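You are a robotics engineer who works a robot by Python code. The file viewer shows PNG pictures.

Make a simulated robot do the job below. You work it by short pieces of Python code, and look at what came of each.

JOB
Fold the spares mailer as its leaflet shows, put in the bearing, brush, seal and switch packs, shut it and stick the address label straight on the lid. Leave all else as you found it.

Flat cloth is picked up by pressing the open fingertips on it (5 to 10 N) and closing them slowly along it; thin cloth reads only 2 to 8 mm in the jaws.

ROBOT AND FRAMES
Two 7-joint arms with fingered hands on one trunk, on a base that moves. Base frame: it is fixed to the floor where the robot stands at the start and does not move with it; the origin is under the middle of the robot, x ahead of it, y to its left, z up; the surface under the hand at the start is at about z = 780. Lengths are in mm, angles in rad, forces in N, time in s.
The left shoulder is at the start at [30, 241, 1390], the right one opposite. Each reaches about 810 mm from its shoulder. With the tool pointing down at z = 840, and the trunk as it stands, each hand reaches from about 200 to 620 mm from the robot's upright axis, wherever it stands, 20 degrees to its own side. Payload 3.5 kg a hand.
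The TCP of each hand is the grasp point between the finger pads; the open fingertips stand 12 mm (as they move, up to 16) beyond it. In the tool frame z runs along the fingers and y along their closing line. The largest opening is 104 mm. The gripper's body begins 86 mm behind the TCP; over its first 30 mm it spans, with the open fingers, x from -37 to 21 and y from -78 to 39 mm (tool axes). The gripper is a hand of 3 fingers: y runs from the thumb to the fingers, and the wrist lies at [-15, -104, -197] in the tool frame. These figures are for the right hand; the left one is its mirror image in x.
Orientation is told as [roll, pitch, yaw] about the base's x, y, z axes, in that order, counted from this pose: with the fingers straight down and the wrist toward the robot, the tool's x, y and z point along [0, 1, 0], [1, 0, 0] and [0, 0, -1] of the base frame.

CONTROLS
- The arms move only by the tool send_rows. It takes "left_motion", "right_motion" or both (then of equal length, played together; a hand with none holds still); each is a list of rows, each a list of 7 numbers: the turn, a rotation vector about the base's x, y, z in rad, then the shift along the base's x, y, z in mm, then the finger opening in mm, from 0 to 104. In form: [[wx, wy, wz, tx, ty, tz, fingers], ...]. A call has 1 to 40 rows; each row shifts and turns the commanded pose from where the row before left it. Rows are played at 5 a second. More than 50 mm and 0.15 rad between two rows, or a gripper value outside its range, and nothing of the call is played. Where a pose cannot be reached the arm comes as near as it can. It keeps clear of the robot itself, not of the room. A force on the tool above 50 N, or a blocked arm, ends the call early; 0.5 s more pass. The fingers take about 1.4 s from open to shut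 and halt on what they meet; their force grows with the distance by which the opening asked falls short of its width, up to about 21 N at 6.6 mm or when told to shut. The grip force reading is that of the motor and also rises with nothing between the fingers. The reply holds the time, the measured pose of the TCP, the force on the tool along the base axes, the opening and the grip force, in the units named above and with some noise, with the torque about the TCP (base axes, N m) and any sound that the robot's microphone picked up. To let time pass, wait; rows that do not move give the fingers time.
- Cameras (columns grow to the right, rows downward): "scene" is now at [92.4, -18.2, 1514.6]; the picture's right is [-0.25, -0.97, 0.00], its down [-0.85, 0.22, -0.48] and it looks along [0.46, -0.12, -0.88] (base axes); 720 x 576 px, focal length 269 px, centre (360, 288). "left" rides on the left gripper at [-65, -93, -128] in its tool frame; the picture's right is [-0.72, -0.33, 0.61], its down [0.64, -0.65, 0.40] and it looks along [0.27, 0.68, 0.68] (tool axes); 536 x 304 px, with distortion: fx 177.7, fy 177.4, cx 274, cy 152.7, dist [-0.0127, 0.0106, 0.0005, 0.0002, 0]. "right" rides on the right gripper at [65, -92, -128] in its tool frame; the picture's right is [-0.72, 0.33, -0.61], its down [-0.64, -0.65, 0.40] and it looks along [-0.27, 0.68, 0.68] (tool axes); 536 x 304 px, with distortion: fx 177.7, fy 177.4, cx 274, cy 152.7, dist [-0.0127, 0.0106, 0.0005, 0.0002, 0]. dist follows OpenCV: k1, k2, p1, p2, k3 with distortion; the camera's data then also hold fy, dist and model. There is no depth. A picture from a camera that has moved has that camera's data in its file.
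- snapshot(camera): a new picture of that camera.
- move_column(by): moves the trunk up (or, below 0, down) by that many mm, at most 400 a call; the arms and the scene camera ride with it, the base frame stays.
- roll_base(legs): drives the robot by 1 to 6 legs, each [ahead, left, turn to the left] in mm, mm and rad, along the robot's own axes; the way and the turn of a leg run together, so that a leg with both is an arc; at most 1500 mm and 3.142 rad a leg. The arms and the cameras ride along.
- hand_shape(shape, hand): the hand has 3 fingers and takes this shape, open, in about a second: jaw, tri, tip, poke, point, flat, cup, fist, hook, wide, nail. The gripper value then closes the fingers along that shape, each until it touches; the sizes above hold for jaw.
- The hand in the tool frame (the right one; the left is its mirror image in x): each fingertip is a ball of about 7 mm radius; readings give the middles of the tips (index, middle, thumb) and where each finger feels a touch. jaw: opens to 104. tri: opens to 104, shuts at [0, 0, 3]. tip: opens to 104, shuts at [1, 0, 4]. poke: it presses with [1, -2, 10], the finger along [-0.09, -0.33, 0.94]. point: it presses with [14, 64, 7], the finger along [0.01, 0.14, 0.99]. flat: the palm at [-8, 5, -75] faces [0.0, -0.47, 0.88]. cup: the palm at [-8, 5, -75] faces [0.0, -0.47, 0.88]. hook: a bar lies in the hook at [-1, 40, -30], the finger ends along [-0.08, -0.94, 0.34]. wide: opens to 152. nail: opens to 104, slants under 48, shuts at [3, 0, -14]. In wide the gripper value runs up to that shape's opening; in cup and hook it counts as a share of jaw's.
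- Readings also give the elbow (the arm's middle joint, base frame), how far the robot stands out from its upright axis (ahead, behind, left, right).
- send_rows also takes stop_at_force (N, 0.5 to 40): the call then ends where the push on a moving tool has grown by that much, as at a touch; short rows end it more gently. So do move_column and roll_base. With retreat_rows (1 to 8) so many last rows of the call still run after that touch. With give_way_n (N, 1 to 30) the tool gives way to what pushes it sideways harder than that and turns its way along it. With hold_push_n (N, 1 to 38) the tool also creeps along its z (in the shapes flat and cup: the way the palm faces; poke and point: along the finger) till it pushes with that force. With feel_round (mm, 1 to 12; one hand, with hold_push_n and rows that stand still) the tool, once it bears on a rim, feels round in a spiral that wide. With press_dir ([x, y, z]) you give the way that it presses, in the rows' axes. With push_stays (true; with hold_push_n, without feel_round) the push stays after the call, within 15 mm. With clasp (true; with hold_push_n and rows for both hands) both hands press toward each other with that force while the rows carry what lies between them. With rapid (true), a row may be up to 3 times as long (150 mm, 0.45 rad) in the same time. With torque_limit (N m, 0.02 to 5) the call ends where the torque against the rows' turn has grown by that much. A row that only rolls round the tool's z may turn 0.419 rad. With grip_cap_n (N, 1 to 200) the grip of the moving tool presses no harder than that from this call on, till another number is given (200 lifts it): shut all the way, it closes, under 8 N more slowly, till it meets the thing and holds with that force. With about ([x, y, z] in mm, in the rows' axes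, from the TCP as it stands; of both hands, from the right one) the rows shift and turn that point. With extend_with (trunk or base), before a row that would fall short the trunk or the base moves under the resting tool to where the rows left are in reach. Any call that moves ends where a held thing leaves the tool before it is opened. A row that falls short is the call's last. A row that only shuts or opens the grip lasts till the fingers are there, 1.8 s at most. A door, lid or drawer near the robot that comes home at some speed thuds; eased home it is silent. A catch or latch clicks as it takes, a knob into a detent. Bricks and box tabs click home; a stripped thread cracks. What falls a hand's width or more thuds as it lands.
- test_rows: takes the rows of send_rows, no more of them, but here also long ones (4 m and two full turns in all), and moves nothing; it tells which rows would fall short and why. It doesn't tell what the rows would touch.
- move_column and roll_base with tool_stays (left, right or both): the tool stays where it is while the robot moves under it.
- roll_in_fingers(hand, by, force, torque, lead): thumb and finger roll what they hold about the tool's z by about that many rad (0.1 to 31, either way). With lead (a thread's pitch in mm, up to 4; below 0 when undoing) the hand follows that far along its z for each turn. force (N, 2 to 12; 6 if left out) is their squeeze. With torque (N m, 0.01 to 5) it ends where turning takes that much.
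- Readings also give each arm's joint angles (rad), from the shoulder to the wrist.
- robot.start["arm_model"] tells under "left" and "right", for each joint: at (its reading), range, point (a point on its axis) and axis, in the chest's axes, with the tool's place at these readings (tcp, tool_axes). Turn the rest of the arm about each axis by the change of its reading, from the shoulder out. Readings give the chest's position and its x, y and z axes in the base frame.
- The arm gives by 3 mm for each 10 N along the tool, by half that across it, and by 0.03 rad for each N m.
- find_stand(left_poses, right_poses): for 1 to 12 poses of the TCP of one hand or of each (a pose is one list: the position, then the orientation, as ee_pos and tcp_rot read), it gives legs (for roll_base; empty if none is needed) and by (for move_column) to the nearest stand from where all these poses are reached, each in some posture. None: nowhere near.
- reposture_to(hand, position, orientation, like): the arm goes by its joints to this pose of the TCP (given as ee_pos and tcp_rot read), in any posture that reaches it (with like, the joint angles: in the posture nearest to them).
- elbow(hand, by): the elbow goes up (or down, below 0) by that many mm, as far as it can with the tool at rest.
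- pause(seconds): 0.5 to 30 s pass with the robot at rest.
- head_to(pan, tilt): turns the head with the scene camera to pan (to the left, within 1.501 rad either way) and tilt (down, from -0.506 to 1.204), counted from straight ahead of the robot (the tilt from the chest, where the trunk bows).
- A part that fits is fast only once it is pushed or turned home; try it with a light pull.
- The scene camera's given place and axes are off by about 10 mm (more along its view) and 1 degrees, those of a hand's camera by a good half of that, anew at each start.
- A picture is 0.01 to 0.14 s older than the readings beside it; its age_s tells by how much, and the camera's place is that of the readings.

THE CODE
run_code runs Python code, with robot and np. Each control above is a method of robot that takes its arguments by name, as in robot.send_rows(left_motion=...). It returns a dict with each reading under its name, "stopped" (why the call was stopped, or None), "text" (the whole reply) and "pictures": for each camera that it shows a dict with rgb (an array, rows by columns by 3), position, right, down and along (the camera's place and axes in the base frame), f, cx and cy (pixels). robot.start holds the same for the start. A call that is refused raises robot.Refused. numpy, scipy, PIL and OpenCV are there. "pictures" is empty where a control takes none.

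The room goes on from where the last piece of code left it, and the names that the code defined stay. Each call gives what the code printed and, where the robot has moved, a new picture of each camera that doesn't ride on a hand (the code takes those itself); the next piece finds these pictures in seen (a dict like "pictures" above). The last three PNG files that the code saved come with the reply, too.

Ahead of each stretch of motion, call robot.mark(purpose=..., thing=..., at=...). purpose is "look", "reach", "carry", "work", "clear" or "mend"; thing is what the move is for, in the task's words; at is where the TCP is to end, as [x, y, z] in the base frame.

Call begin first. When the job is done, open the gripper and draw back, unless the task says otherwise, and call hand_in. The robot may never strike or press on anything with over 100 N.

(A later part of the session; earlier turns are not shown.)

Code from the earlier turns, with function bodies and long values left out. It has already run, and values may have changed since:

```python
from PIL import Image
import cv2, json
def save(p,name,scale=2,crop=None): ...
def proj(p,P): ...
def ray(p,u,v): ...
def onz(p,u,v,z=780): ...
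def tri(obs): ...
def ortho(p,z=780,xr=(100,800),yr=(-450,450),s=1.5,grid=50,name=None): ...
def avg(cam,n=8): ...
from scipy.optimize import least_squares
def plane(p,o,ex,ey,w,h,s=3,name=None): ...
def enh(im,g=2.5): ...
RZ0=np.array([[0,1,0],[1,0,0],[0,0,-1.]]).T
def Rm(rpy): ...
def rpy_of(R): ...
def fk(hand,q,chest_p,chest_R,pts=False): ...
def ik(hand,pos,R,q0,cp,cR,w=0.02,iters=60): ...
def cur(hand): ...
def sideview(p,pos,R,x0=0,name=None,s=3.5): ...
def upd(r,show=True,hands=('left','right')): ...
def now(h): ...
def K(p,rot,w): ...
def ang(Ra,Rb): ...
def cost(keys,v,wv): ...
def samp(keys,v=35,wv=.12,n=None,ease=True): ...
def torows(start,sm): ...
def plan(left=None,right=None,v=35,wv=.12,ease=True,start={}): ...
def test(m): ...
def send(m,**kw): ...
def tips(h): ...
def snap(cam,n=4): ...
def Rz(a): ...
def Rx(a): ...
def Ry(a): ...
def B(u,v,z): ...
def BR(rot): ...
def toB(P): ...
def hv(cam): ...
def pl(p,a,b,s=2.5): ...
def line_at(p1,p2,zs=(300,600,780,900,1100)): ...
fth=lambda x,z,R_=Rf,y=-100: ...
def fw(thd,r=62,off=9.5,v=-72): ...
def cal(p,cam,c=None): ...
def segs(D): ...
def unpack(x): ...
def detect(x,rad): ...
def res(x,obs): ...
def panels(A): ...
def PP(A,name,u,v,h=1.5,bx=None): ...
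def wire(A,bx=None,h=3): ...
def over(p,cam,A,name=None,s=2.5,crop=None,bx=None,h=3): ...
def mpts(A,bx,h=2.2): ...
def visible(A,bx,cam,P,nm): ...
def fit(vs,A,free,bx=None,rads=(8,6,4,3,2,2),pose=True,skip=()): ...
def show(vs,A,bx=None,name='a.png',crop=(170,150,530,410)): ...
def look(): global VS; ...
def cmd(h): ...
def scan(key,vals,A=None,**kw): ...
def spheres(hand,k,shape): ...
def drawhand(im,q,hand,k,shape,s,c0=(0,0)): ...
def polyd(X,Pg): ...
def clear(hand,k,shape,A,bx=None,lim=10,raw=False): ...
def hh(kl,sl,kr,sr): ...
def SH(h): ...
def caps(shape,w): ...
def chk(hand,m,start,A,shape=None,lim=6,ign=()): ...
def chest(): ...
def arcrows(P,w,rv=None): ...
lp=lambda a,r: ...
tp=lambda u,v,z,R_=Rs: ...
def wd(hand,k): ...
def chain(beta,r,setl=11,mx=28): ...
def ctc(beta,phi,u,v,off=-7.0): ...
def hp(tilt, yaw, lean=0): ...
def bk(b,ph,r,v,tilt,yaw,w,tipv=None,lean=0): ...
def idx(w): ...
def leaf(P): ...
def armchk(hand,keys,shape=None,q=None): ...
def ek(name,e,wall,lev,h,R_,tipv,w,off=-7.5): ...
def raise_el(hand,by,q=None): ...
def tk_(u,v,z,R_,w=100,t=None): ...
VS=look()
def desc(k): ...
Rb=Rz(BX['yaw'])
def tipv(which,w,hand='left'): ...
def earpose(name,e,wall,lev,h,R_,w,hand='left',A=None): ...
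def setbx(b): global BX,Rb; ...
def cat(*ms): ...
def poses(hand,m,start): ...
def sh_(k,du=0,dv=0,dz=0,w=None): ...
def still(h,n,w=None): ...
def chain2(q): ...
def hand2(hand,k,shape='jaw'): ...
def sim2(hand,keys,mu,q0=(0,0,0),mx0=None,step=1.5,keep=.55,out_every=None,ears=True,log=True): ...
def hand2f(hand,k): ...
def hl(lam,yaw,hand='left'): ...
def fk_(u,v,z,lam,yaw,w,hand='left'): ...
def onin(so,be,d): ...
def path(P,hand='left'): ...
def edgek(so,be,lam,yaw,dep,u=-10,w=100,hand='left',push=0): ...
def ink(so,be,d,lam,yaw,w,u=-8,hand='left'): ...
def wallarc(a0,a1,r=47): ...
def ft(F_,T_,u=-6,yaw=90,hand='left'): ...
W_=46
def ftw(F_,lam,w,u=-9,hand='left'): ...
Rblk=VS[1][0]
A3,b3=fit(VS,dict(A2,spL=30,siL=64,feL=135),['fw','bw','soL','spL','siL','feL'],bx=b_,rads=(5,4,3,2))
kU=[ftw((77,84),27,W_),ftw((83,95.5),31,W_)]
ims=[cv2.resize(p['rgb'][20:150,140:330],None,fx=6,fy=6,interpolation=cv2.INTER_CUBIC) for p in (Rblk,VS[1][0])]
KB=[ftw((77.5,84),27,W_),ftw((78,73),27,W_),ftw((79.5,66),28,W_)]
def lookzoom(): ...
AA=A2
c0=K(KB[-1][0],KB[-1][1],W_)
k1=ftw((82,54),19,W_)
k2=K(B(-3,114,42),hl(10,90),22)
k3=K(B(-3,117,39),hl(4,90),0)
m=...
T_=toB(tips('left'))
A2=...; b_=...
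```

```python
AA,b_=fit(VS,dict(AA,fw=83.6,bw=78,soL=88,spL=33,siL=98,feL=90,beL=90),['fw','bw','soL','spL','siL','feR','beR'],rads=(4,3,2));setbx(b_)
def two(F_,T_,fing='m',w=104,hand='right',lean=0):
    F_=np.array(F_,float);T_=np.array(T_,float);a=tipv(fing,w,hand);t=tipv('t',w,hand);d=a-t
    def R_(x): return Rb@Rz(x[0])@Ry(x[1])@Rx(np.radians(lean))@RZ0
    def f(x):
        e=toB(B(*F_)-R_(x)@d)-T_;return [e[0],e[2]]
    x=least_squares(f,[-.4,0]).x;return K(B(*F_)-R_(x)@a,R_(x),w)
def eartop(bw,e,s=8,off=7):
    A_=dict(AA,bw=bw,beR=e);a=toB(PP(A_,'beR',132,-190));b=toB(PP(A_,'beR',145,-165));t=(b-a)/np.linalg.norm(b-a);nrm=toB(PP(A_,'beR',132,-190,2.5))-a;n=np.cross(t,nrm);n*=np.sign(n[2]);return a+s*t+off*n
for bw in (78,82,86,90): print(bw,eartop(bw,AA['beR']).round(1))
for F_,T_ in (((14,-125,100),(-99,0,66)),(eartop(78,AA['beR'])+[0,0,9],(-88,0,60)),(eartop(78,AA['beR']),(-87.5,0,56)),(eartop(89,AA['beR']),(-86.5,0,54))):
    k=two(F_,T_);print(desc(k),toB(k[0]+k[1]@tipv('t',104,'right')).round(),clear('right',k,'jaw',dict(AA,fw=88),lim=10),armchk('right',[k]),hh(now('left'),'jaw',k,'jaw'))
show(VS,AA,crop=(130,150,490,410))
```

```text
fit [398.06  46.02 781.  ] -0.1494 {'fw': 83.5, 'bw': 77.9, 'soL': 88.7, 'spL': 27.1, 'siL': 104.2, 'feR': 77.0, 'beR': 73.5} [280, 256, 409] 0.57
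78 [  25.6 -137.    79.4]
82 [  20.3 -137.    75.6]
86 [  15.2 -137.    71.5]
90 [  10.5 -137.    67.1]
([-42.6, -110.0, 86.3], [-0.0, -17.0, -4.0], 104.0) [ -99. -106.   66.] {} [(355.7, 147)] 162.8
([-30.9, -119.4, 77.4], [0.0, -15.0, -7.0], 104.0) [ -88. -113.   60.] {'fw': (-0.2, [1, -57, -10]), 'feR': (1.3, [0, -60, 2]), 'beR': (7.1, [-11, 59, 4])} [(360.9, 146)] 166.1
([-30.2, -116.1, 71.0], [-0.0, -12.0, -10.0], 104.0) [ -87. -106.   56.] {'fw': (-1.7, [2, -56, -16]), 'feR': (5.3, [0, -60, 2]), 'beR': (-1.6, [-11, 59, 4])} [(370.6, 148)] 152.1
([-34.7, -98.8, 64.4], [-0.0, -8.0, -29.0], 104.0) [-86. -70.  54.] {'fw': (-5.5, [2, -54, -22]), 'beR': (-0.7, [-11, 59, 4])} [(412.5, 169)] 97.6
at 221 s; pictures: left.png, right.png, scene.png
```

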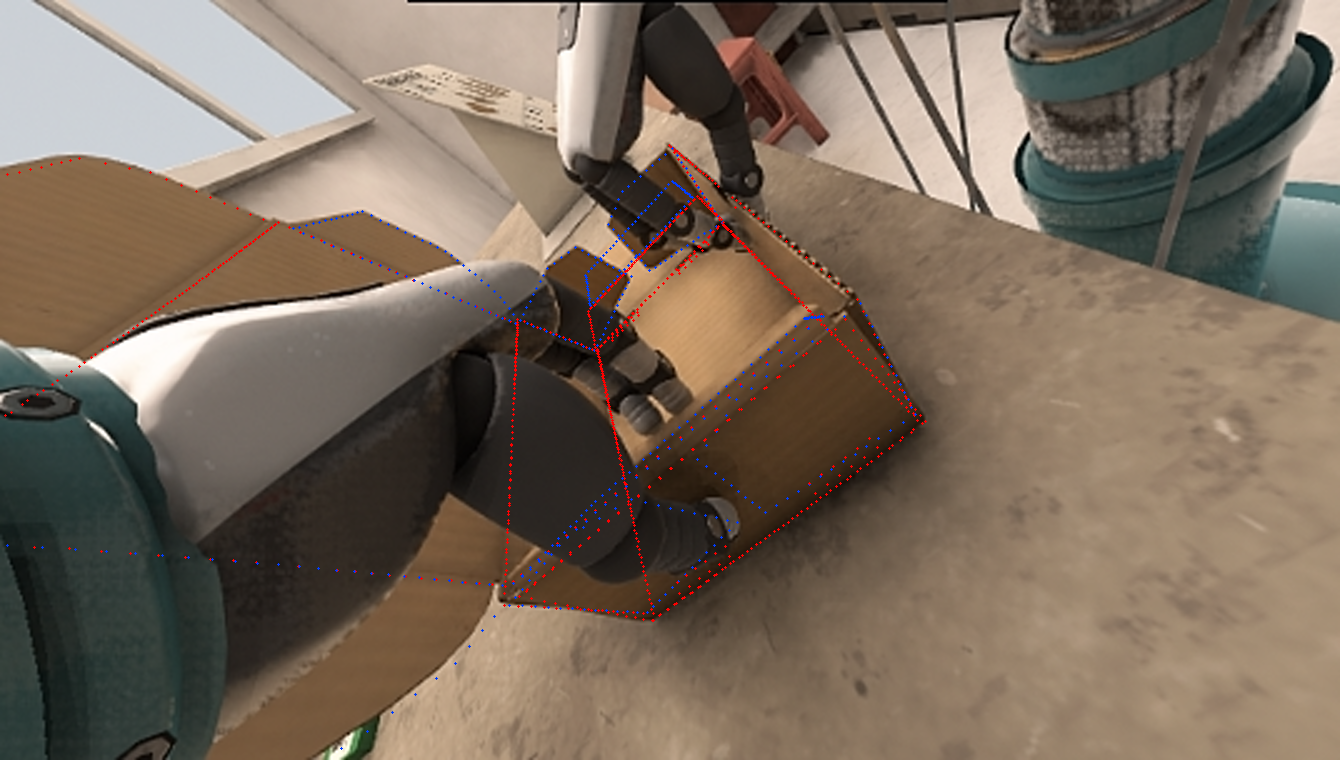

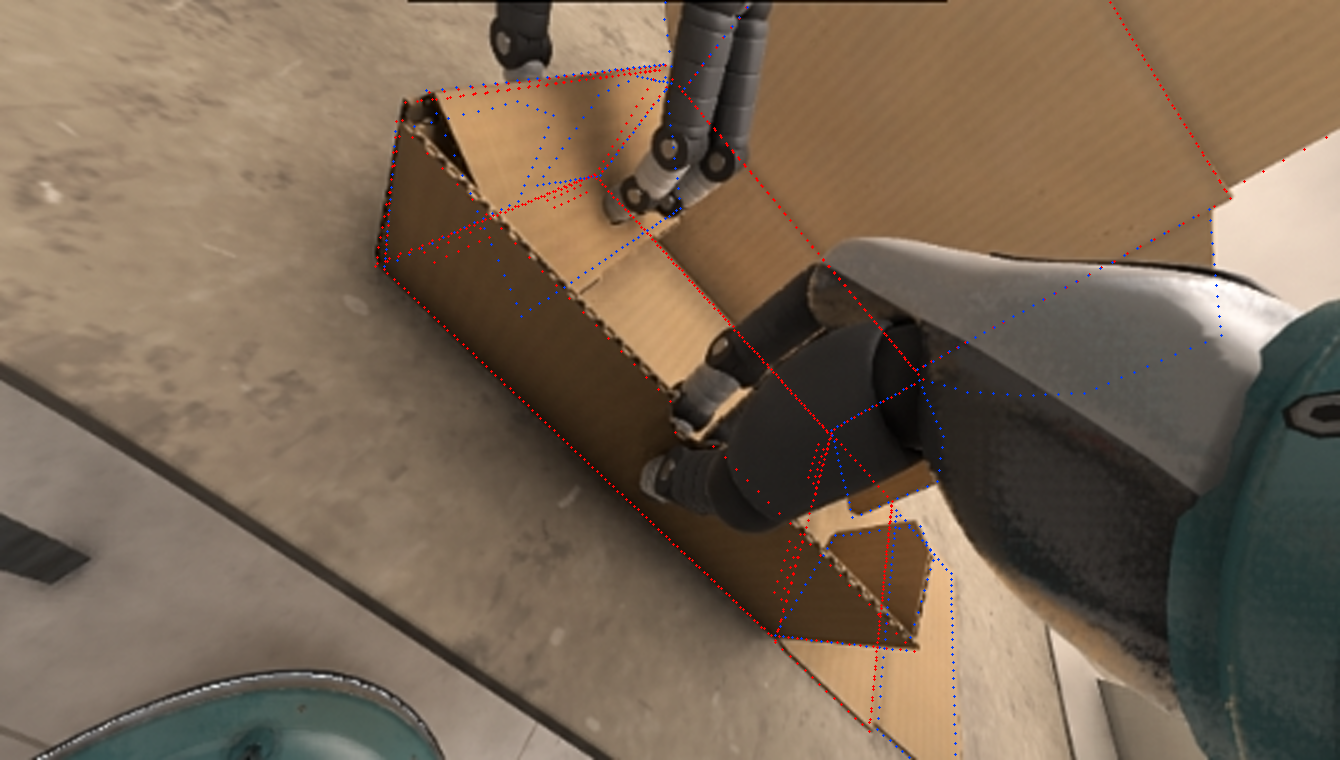

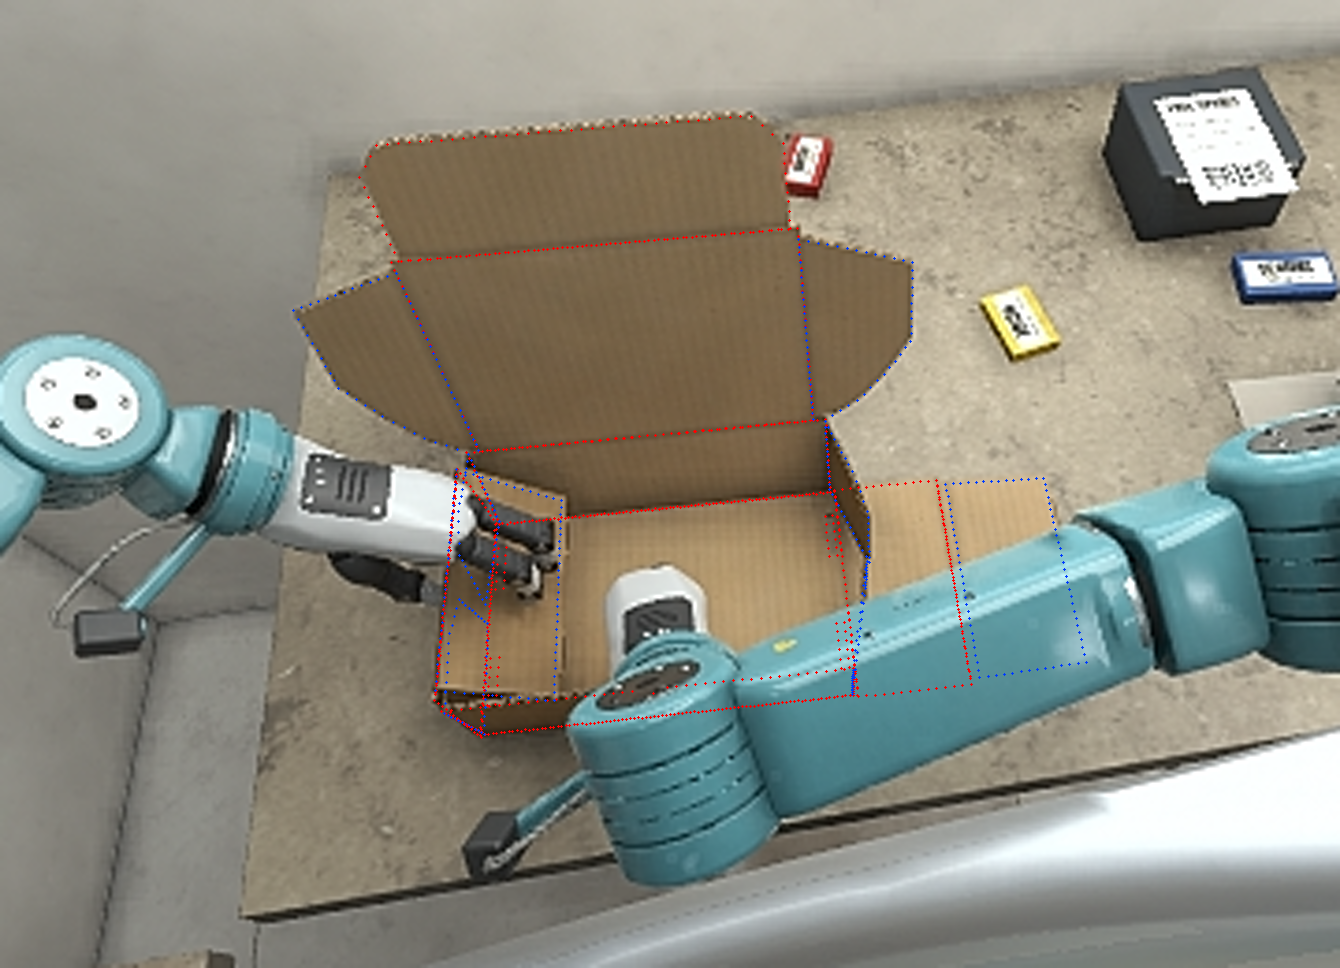

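```python
e_=AA['beR'];c0=cmd('right');print(toB(c0[0]))
def hr(yaw,pitch): return Rb@Rz(np.radians(yaw))@Ry(np.radians(pitch))@RZ0
kH=two(eartop(78,e_)+[-2,-.5,11],(-88.5,0,65))
KR=[K(B(-77.5,-15,55),hr(7,-1),28),K(B(-72,-45,68),hr(2,-6),56),K(B(-57,-88,80),hr(-5,-11),90),two((11,-136,96),(-98,0,66)),kH]
m=plan(right=KR,start={'right':c0},v=22,wv=.07);test(m);chk('right',m,c0,dict(AA,fw=81),lim=6);print([round(x[6]) for x in m['right_motion']],clear('right',kH,'jaw',dict(AA,fw=87),lim=10))
robot.mark(purpose='reach',thing='mailer front wall and back-right ear (hold both walls upright)',at=kH[0].round().tolist())
r=send(m)
look();AA,b_=fit(VS,dict(AA,fw=86),['fw','bw','soL','spL','siL','feR','beR'],rads=(5,4,3,2));setbx(b_);show(VS,AA,crop=(130,150,490,410))
print(toB(tips('right')),eartop(AA['bw'],AA['beR']))
```

```text
[-73.51 -10.51  37.7 ]
11 rows: right hand would fall short: row 5, 6, 7, 8 (row 5: the arm would meet the robot's body; short by 6.0 mm and 0.017 rad; another posture of the arm reaches the last pose; with extend_with the robot looks for a place from which the rows are in reach)
right fingertips at the last pose, as now bent (base frame): [[353.0, -58.0, 860.0], [345.0, -75.0, 860.0], [340.0, -61.0, 857.0]]
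  row 0 right {'fw': (-3.8, [0, -13, 3])}
  row 1 right {'fw': (5.1, [0, -22, 3])}
  row 8 right {'fw': (2.4, [0, -58, -4])}
  row 9 right {'fw': (-4.6, [0, -58, -4])}
  row 10 right {'fw': (-8.5, [0, -58, -4]), 'feR': (3.6, [0, -60, 2])}
[10, 27, 42, 56, 70, 84, 93, 98, 103, 104, 104] {'fw': (-1.1, [0, -58, -4]), 'feR': (6.2, [0, -60, 2]), 'beR': (9.6, [-11, 59, 4])}
t 225.7 stopped: None
  left [413.7, 153.0, 835.2] [0.009, -0.114, -1.721] F [-4.9, -7.1, 30.8] T [-1.04, 0.16, -0.13] w 46.3 g 5.1
  right [320.8, -5.5, 854.7] [-0.002, -0.127, -0.149] F [0.8, 0.1, -0.5] T [0.02, -0.01, -0.01] w 48.3 g 0.1
  > left_touch: [[-7.6, 31.0, 9.2], [8.7, 33.4, 11.2], -]
  > right hand out of reach, approached as far as the arm can: row 5 (row 5: the arm would meet the robot's body; short by 4.0 mm and 0.017 rad)
  > right joints allow a turn about the tool's z of: [0.524, -1.92]
fit [398.94  46.61 781.  ] -0.1482 {'fw': 81.1, 'bw': 77.9, 'soL': 88.1, 'spL': 26.5, 'siL': 98.1, 'feR': 76.5, 'beR': 73.5} [323, 259, 500] 0.61
[[ -41.23  -56.4    73.48]
 [ -44.2   -74.7    72.93]
 [-106.45  -63.45   66.27]] [  25.68 -137.04   79.41]
at 234 s; pictures: scene, left.png, right.png, scene.png
```

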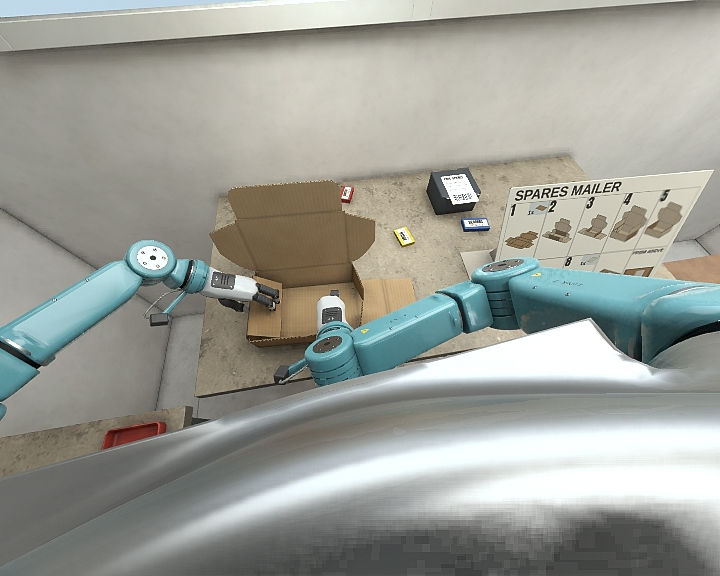

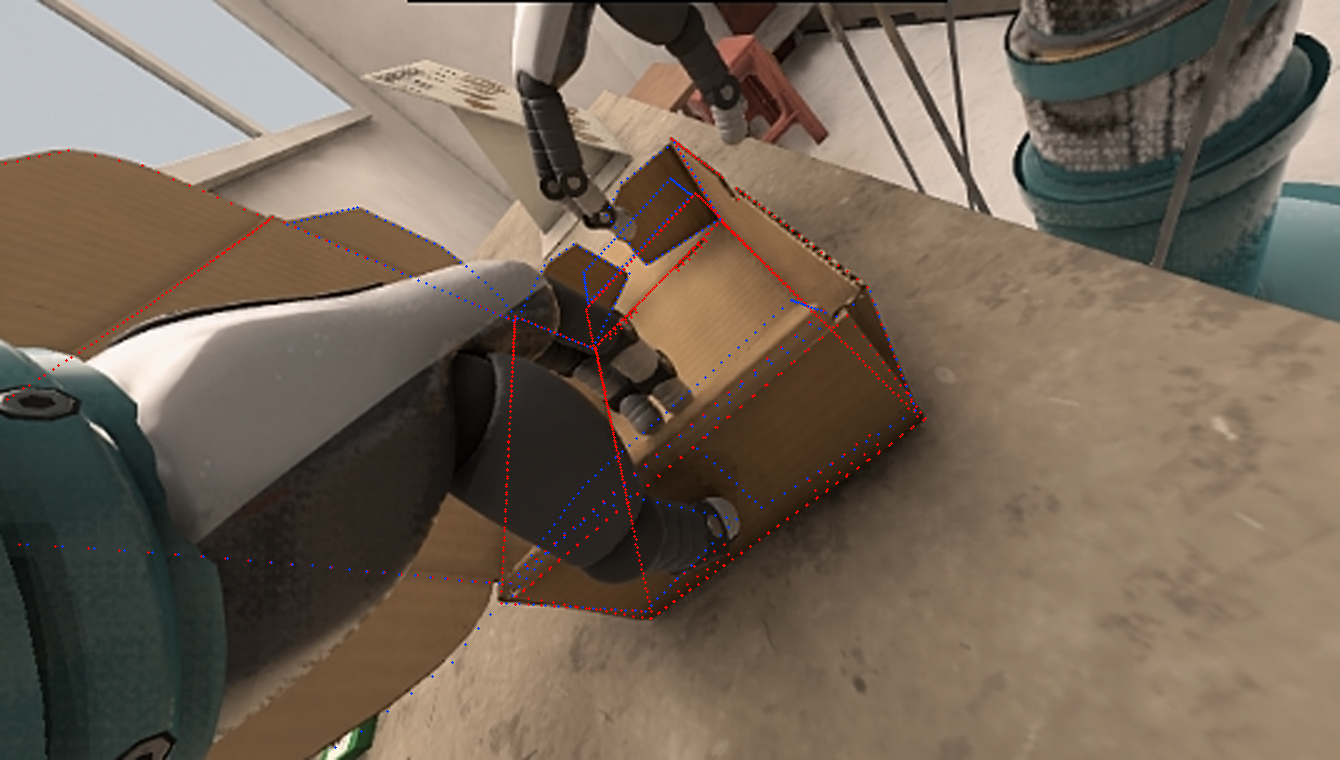

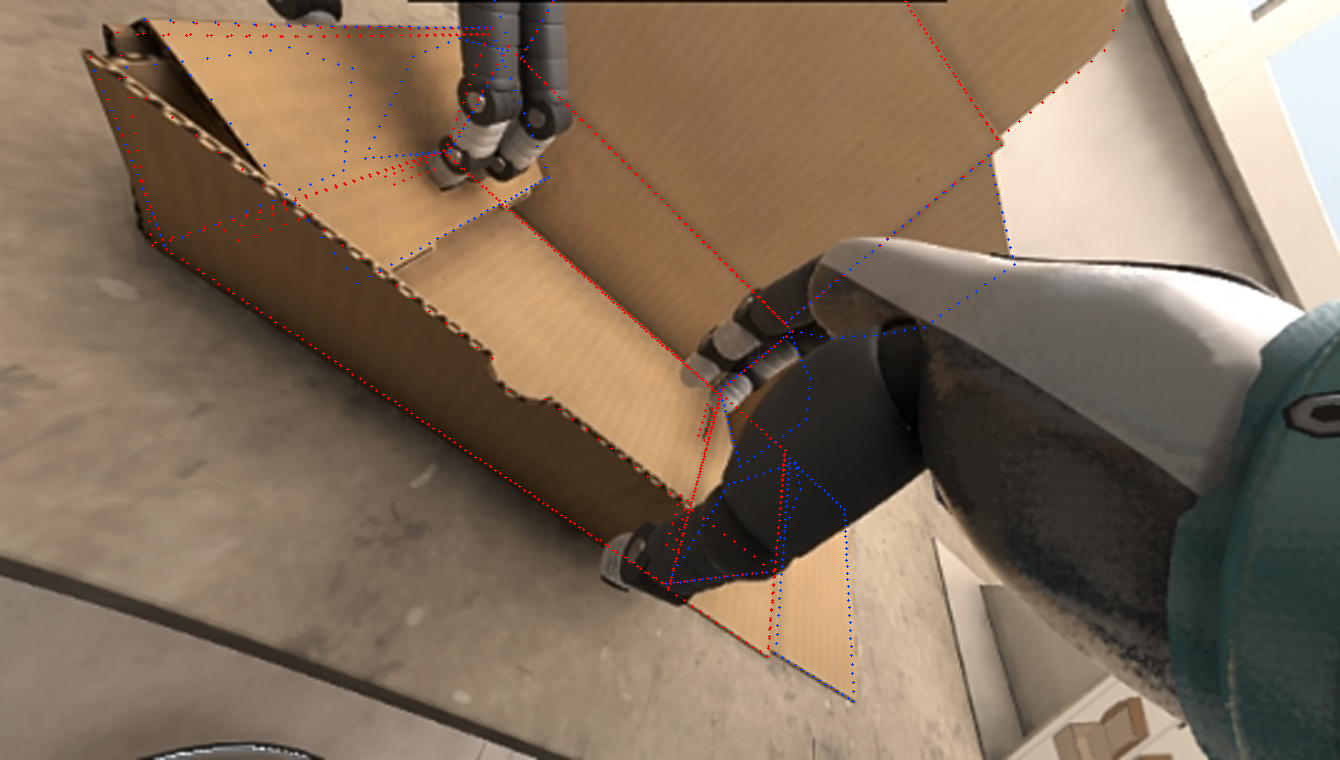

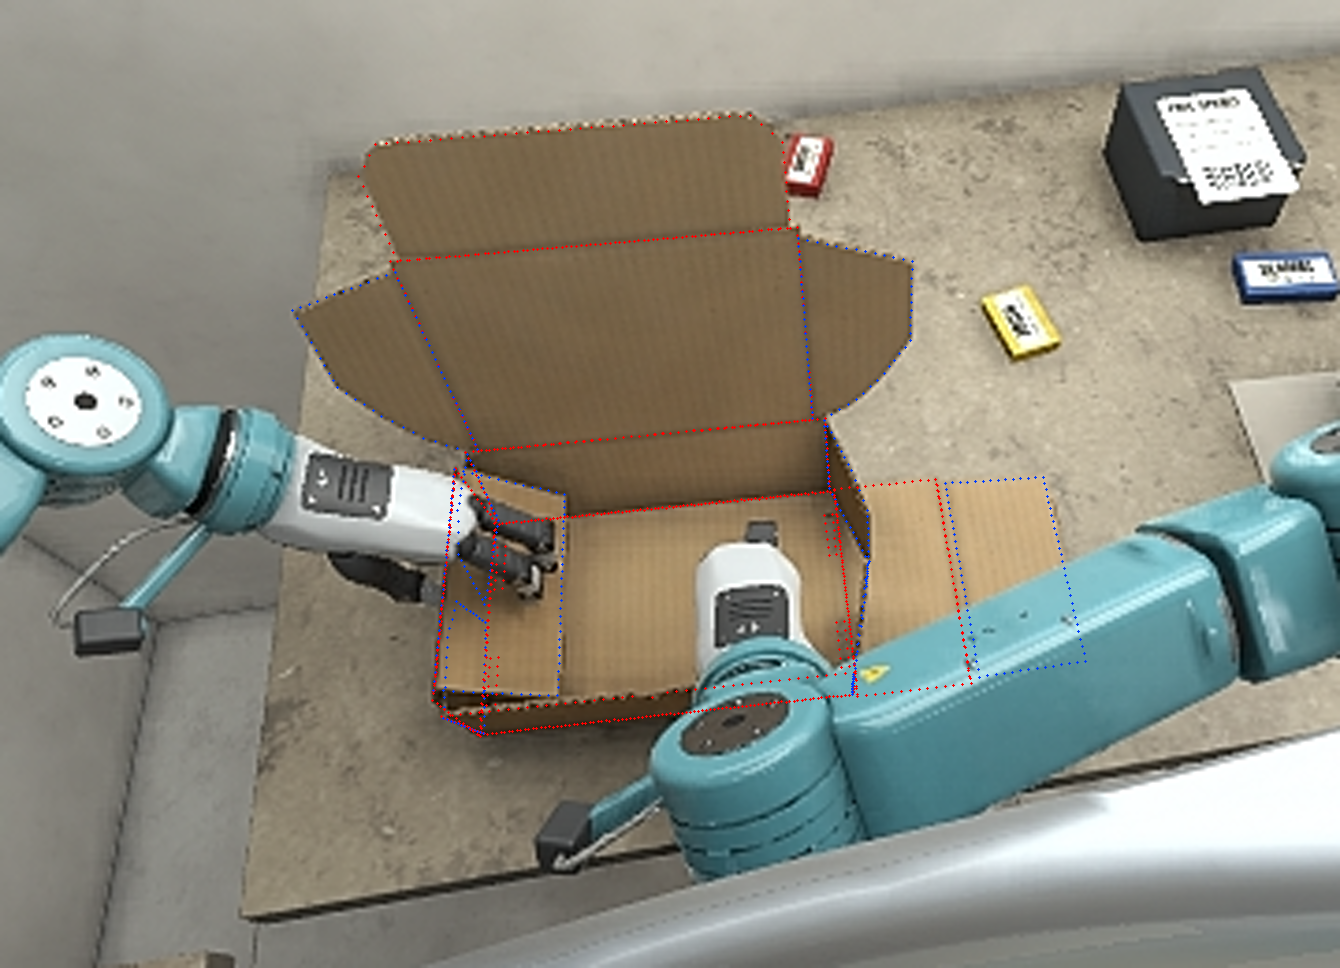

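```python
def okk(m):
    t=robot.test_rows(**m)['text'].split('\n')[0];print(len(next(iter(m.values()))),'rows:',t);return t.startswith('every')
e_=AA['beR'];c0=cmd('right');c0=K(c0[0],c0[1],50);print(toB(c0[0]),toB(now('right')[0]))
kH=two(eartop(78,e_)+[-2,-.5,10],(-89,0,66))
for KR in ([K(B(-66,-72,74),hr(-1,-6),76),K(B(-46,-95,76),hr(-5,-8),104),two((13,-134,88),(-99,0,66)),kH],):
    m=plan(right=KR,start={'right':c0},v=16,wv=.07);okk(m);chk('right',m,c0,dict(AA,fw=81),lim=6);print([round(x[6]) for x in m['right_motion']])
KP2=[two(eartop(bw,e_),(tu,0,64)) for bw,tu in ((78,-88),(84,-87.5),(90,-87))]
okk(cat(m,plan(right=KP2,start={'right':kH},v=5,wv=.07)))
for k in [kH]+KP2: print(desc(k),clear('right',k,'jaw',dict(AA,fw=88),lim=4))
```

```text
[-60.25 -60.91  73.47] [-69.59 -63.07  73.7 ]
8 rows: right hand would fall short: row 1, 2 (row 1: the arm would meet the robot's body; short by 5.0 mm and 0.017 rad; another posture of the arm reaches the last pose; with extend_with the robot looks for a place from which the rows are in reach)
  row 0 right {'fw': (4.9, [0, -38, 2])}
  row 4 right {'fw': (5.1, [1, -57, -10])}
  row 5 right {'fw': (3.1, [0, -58, -4])}
  row 6 right {'fw': (-2.3, [0, -58, -4])}
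  row 7 right {'fw': (-8.3, [0, -58, -4]), 'feR': (3.3, [0, -60, 2])}
[59, 76, 89, 101, 104, 104, 104, 104]
16 rows: right hand would fall short: row 1, 2 (row 1: the arm would meet the robot's body; short by 5.0 mm and 0.017 rad; another posture of the arm reaches the last pose; with extend_with the robot looks for a place from which the rows are in reach)
([-31.9, -115.8, 81.0], [-0.0, -12.0, -11.0], 104.0) {'fw': (0.5, [0, -58, -4])}
([-30.1, -114.7, 75.0], [-0.0, -8.0, -11.0], 104.0) {'fw': (-1.5, [1, -57, -10]), 'beR': (-1.5, [-11, 59, 4])}
([-32.6, -104.1, 72.1], [-0.0, -5.0, -23.0], 104.0) {'fw': (-2.7, [1, -57, -10]), 'beR': (-4.5, [-11, 59, 4])}
([-35.2, -97.9, 68.8], [-0.0, -2.0, -30.0], 104.0) {'fw': (-3.8, [1, -57, -10]), 'beR': (0.1, [-11, 59, 4])}
at 238 s; pictures: scene
```

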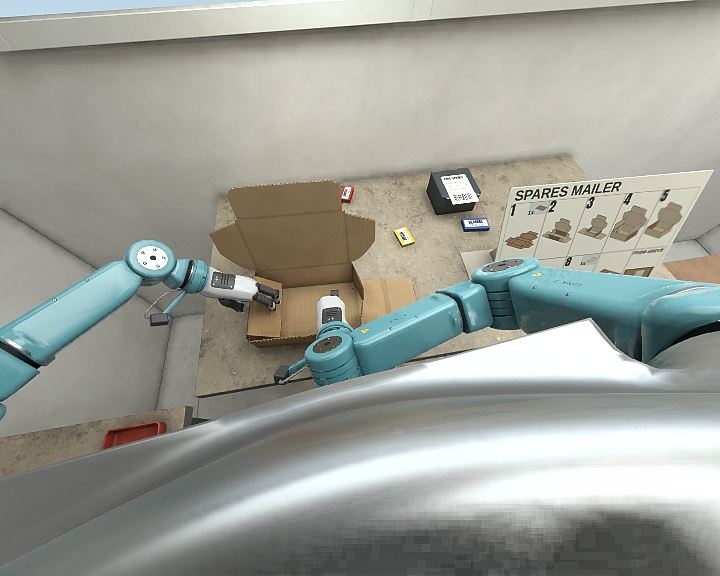

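```python
c0=K(now('right')[0],now('right')[1],50)
KR=[K(B(-60,-68,74),hr(-1,-4),74),K(B(-45,-93,76),hr(-5,-6),104),two((13,-134,88),(-99,0,66)),kH]
m=plan(right=KR,start={'right':c0},v=14,wv=.07,ease=False);chk('right',m,c0,dict(AA,fw=81),lim=6);print([round(x[6]) for x in m['right_motion']])
if okk(m):
    r=send(m)
    look();AA,b_=fit(VS,dict(AA,fw=86),['fw','bw','feR','beR'],rads=(5,3,2));setbx(b_);show(VS,AA,crop=(130,150,490,410))
    print(toB(tips('right')),eartop(AA['bw'],AA['beR']),desc(now('right')),desc(kH))
```

```text
row 2 right {'fw': (4.9, [0, -55, -4])}
  row 3 right {'fw': (5.4, [0, -58, -4])}
  row 4 right {'fw': (3.6, [0, -58, -4])}
  row 5 right {'fw': (1.7, [0, -58, -4])}
  row 6 right {'fw': (-8.3, [0, -58, -4]), 'feR': (3.3, [0, -60, 2])}
[68, 83, 96, 104, 104, 104, 104]
7 rows: every row is in reach
t 243.1 stopped: None
  left [413.4, 154.1, 835.5] [0.009, -0.112, -1.719] F [-4.3, -6.4, 29.7] T [-1.02, 0.12, -0.1] w 46.2 g 4.9
  right [350.4, -61.4, 860.4] [-0.004, -0.213, -0.341] F [-1.1, -0.3, -0.7] T [-0.02, -0.01, 0.04] w 96.0 g 0.0
  > left_touch: [[-7.9, 30.5, 8.0], [9.4, 32.9, 11.2], -]
  > right_touch: [-, -, [1.2, -51.6, -1.3]]
  > right joints allow a turn about the tool's z of: [0.524, -2.094]
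fit [399.94  47.13 781.  ] -0.1479 {'fw': 88.5, 'bw': 78.1, 'feR': 75.0, 'beR': 75.1} [327, 288, 400] 0.63
[[  25.18 -119.62   88.66]
 [  22.51 -136.72   87.95]
 [ -89.15 -103.16   66.19]] [  24.9  -135.13   79.35] ([-33.0, -114.6, 79.4], [-0.0, -12.0, -11.0], 104.0) ([-32.8, -116.4, 81.0], [0.0, -12.0, -11.0], 104.0)
at 252 s; pictures: scene, left.png, right.png, scene.png
```

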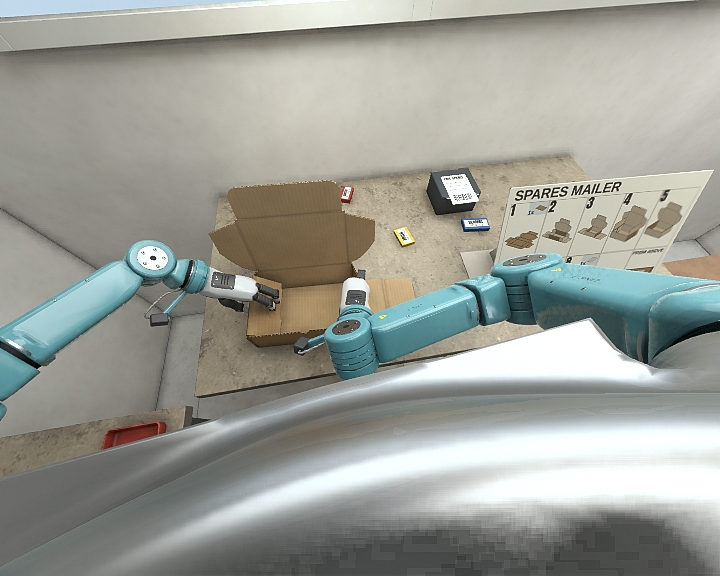

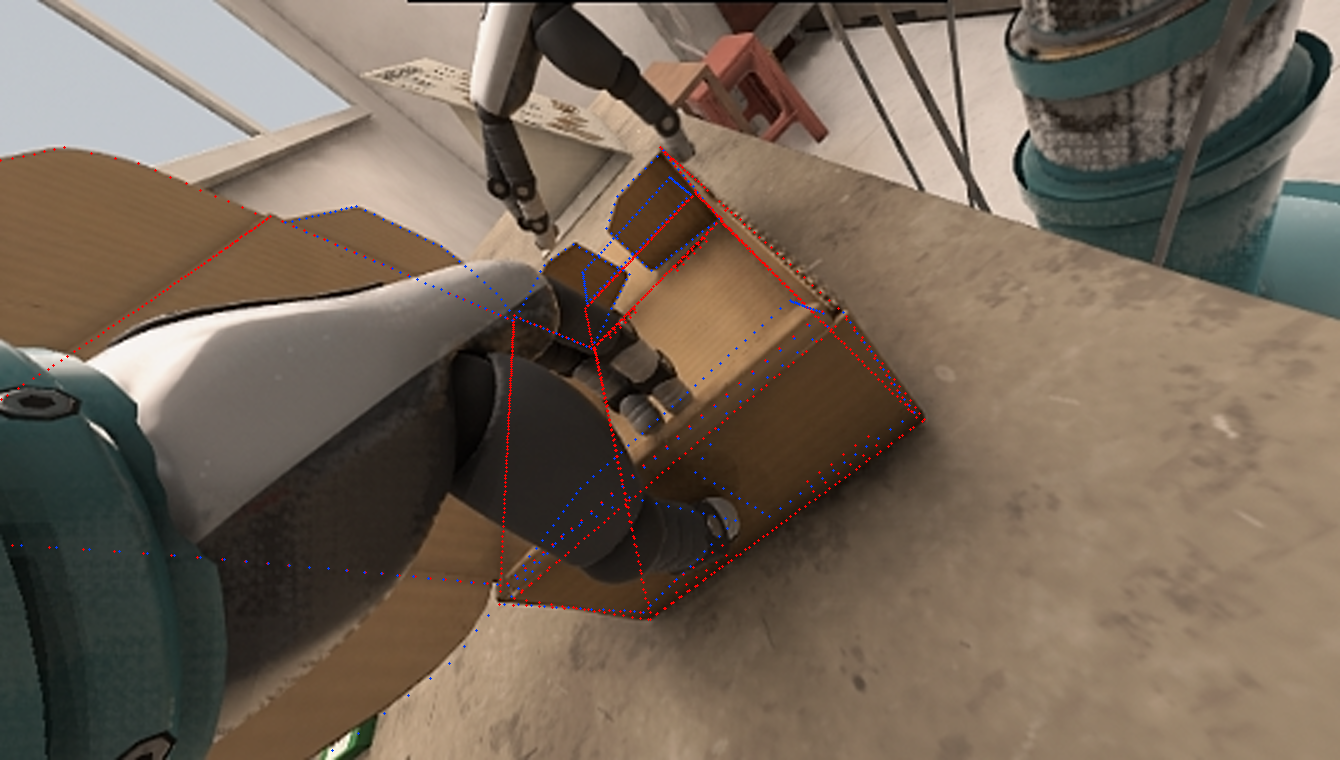

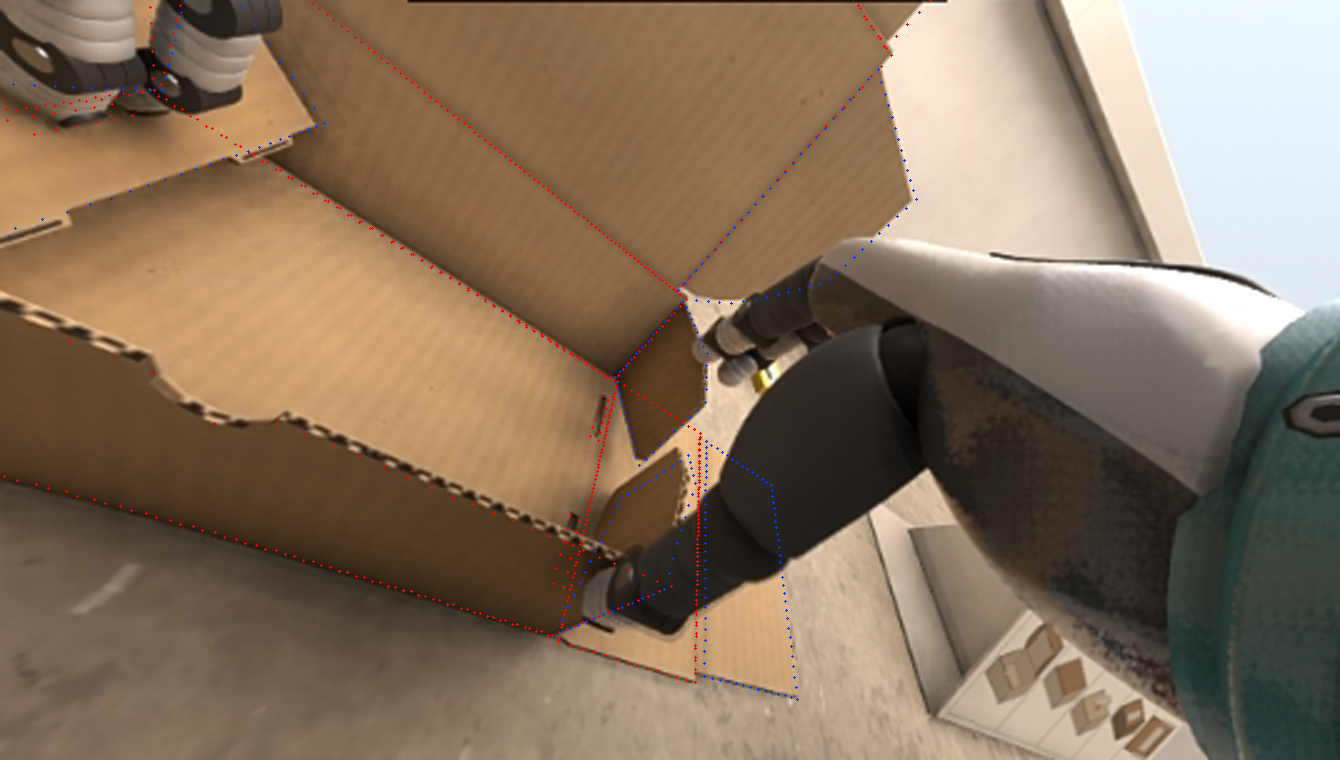

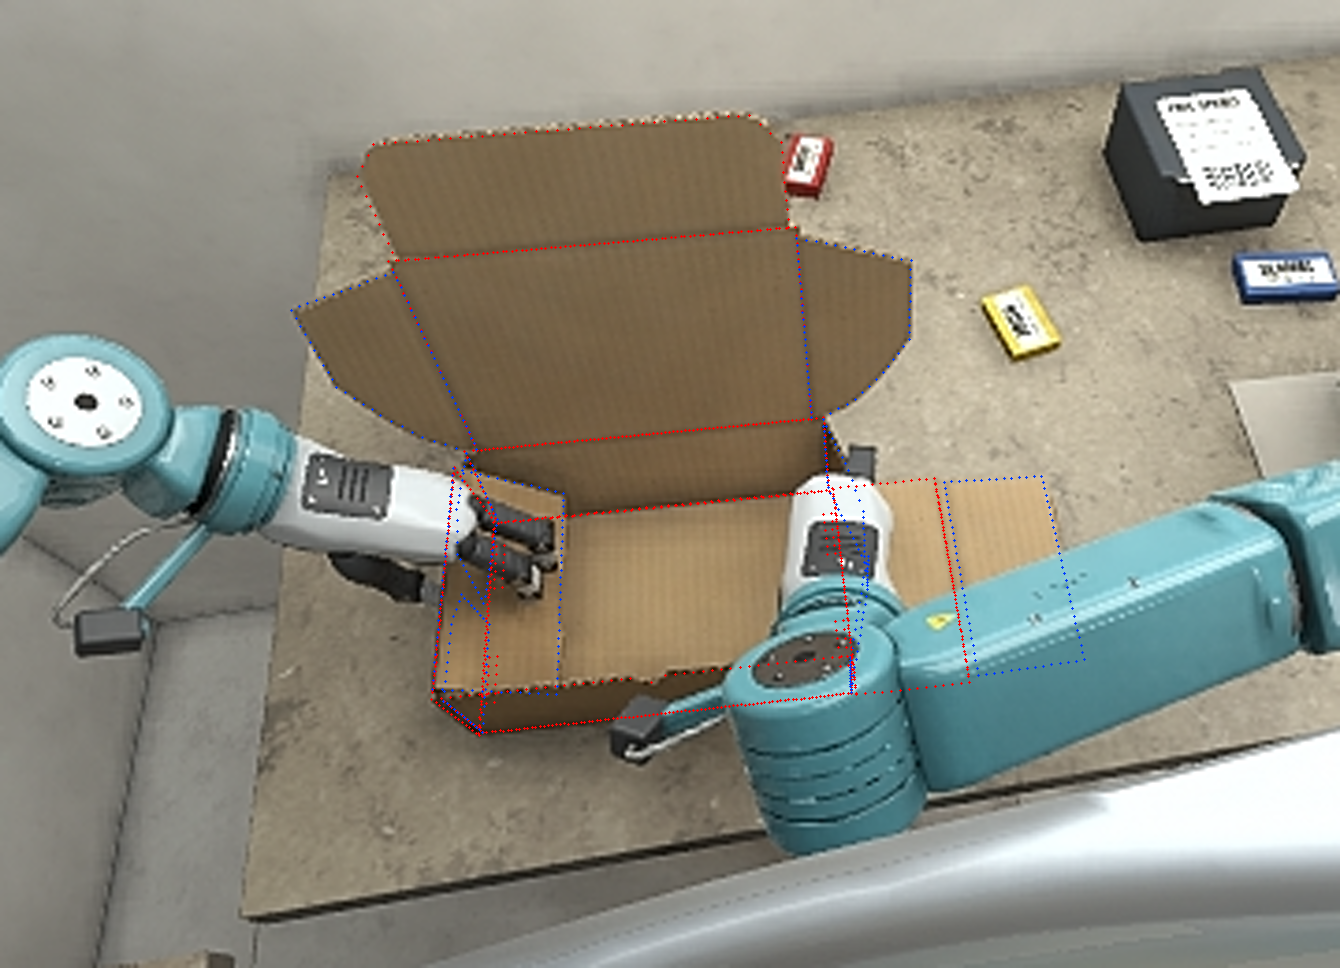

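```python
e_=74.3;W_=47
cl0=cmd('left');cl0=K(cl0[0],hl(4,90),47);print(toB(cl0[0]))
kL=ftw((76.5,57.5),12,W_,u=-10)
KP2=[two(eartop(bw,e_,s=8,off=o),(tu,0,65)) for bw,tu,o in ((78,-89.5,7),(83,-89.5,5.5),(87,-89.5,5),(91,-89.5,4.5))]
m=cat(plan(left=[kL],right=KP2[:1],start={'left':cl0},v=6,wv=.06),plan(right=KP2[1:],start={'right':KP2[0]},v=5,wv=.07))
if okk(m):
    robot.mark(purpose='work',thing='mailer back wall (upright by its right ear)',at=KP2[-1][0].round().tolist())
    r=send(m)
    look();AA,b_=fit(VS,dict(AA,fw=88,bw=88),['fw','bw','soL','spL','siL','feR','beR'],rads=(8,5,3,2));setbx(b_);show(VS,AA,crop=(130,150,490,410))
    print(toB(tips('right')),toB(tips('left')))
```

```text
[ -4.53 116.19  38.02]
12 rows: every row is in reach
t 258.2 stopped: None
  left [411.4, 153.6, 836.2] [0.0, -0.207, -1.714] F [0.5, 1.0, 1.4] T [0.03, -0.02, 0.02] w 46.6 g 0.1
  right [350.3, -44.2, 849.4] [-0.002, 0.001, -0.639] F [-0.6, 0.4, -0.5] T [-0.03, -0.02, -0.03] w 98.3 g 0.1
  > left_touch: [[-6.1, 26.0, 8.9], -, [-0.1, -24.0, 4.2]]
  > left joints allow a turn about the tool's z of: [2.094, -0.698]
  > right joints allow a turn about the tool's z of: [0.0, -2.094]
fit [402.73  43.57 781.  ] -0.1029 {'fw': 82.9, 'bw': 88.2, 'soL': 86.9, 'spL': -38.4, 'siL': 160.7, 'feR': 88.3, 'beR': 76.5} [227, 139, 184] 0.71
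[[  10.54 -117.26   65.13]
 [   2.13 -132.39   64.26]
 [ -94.85  -62.66   67.36]] [[ -9.37  78.32  57.78]
 [  7.27  78.84  57.13]
 [ -1.45 140.68  46.06]]
at 258 s; pictures: scene, left.png, right.png, scene.png
```

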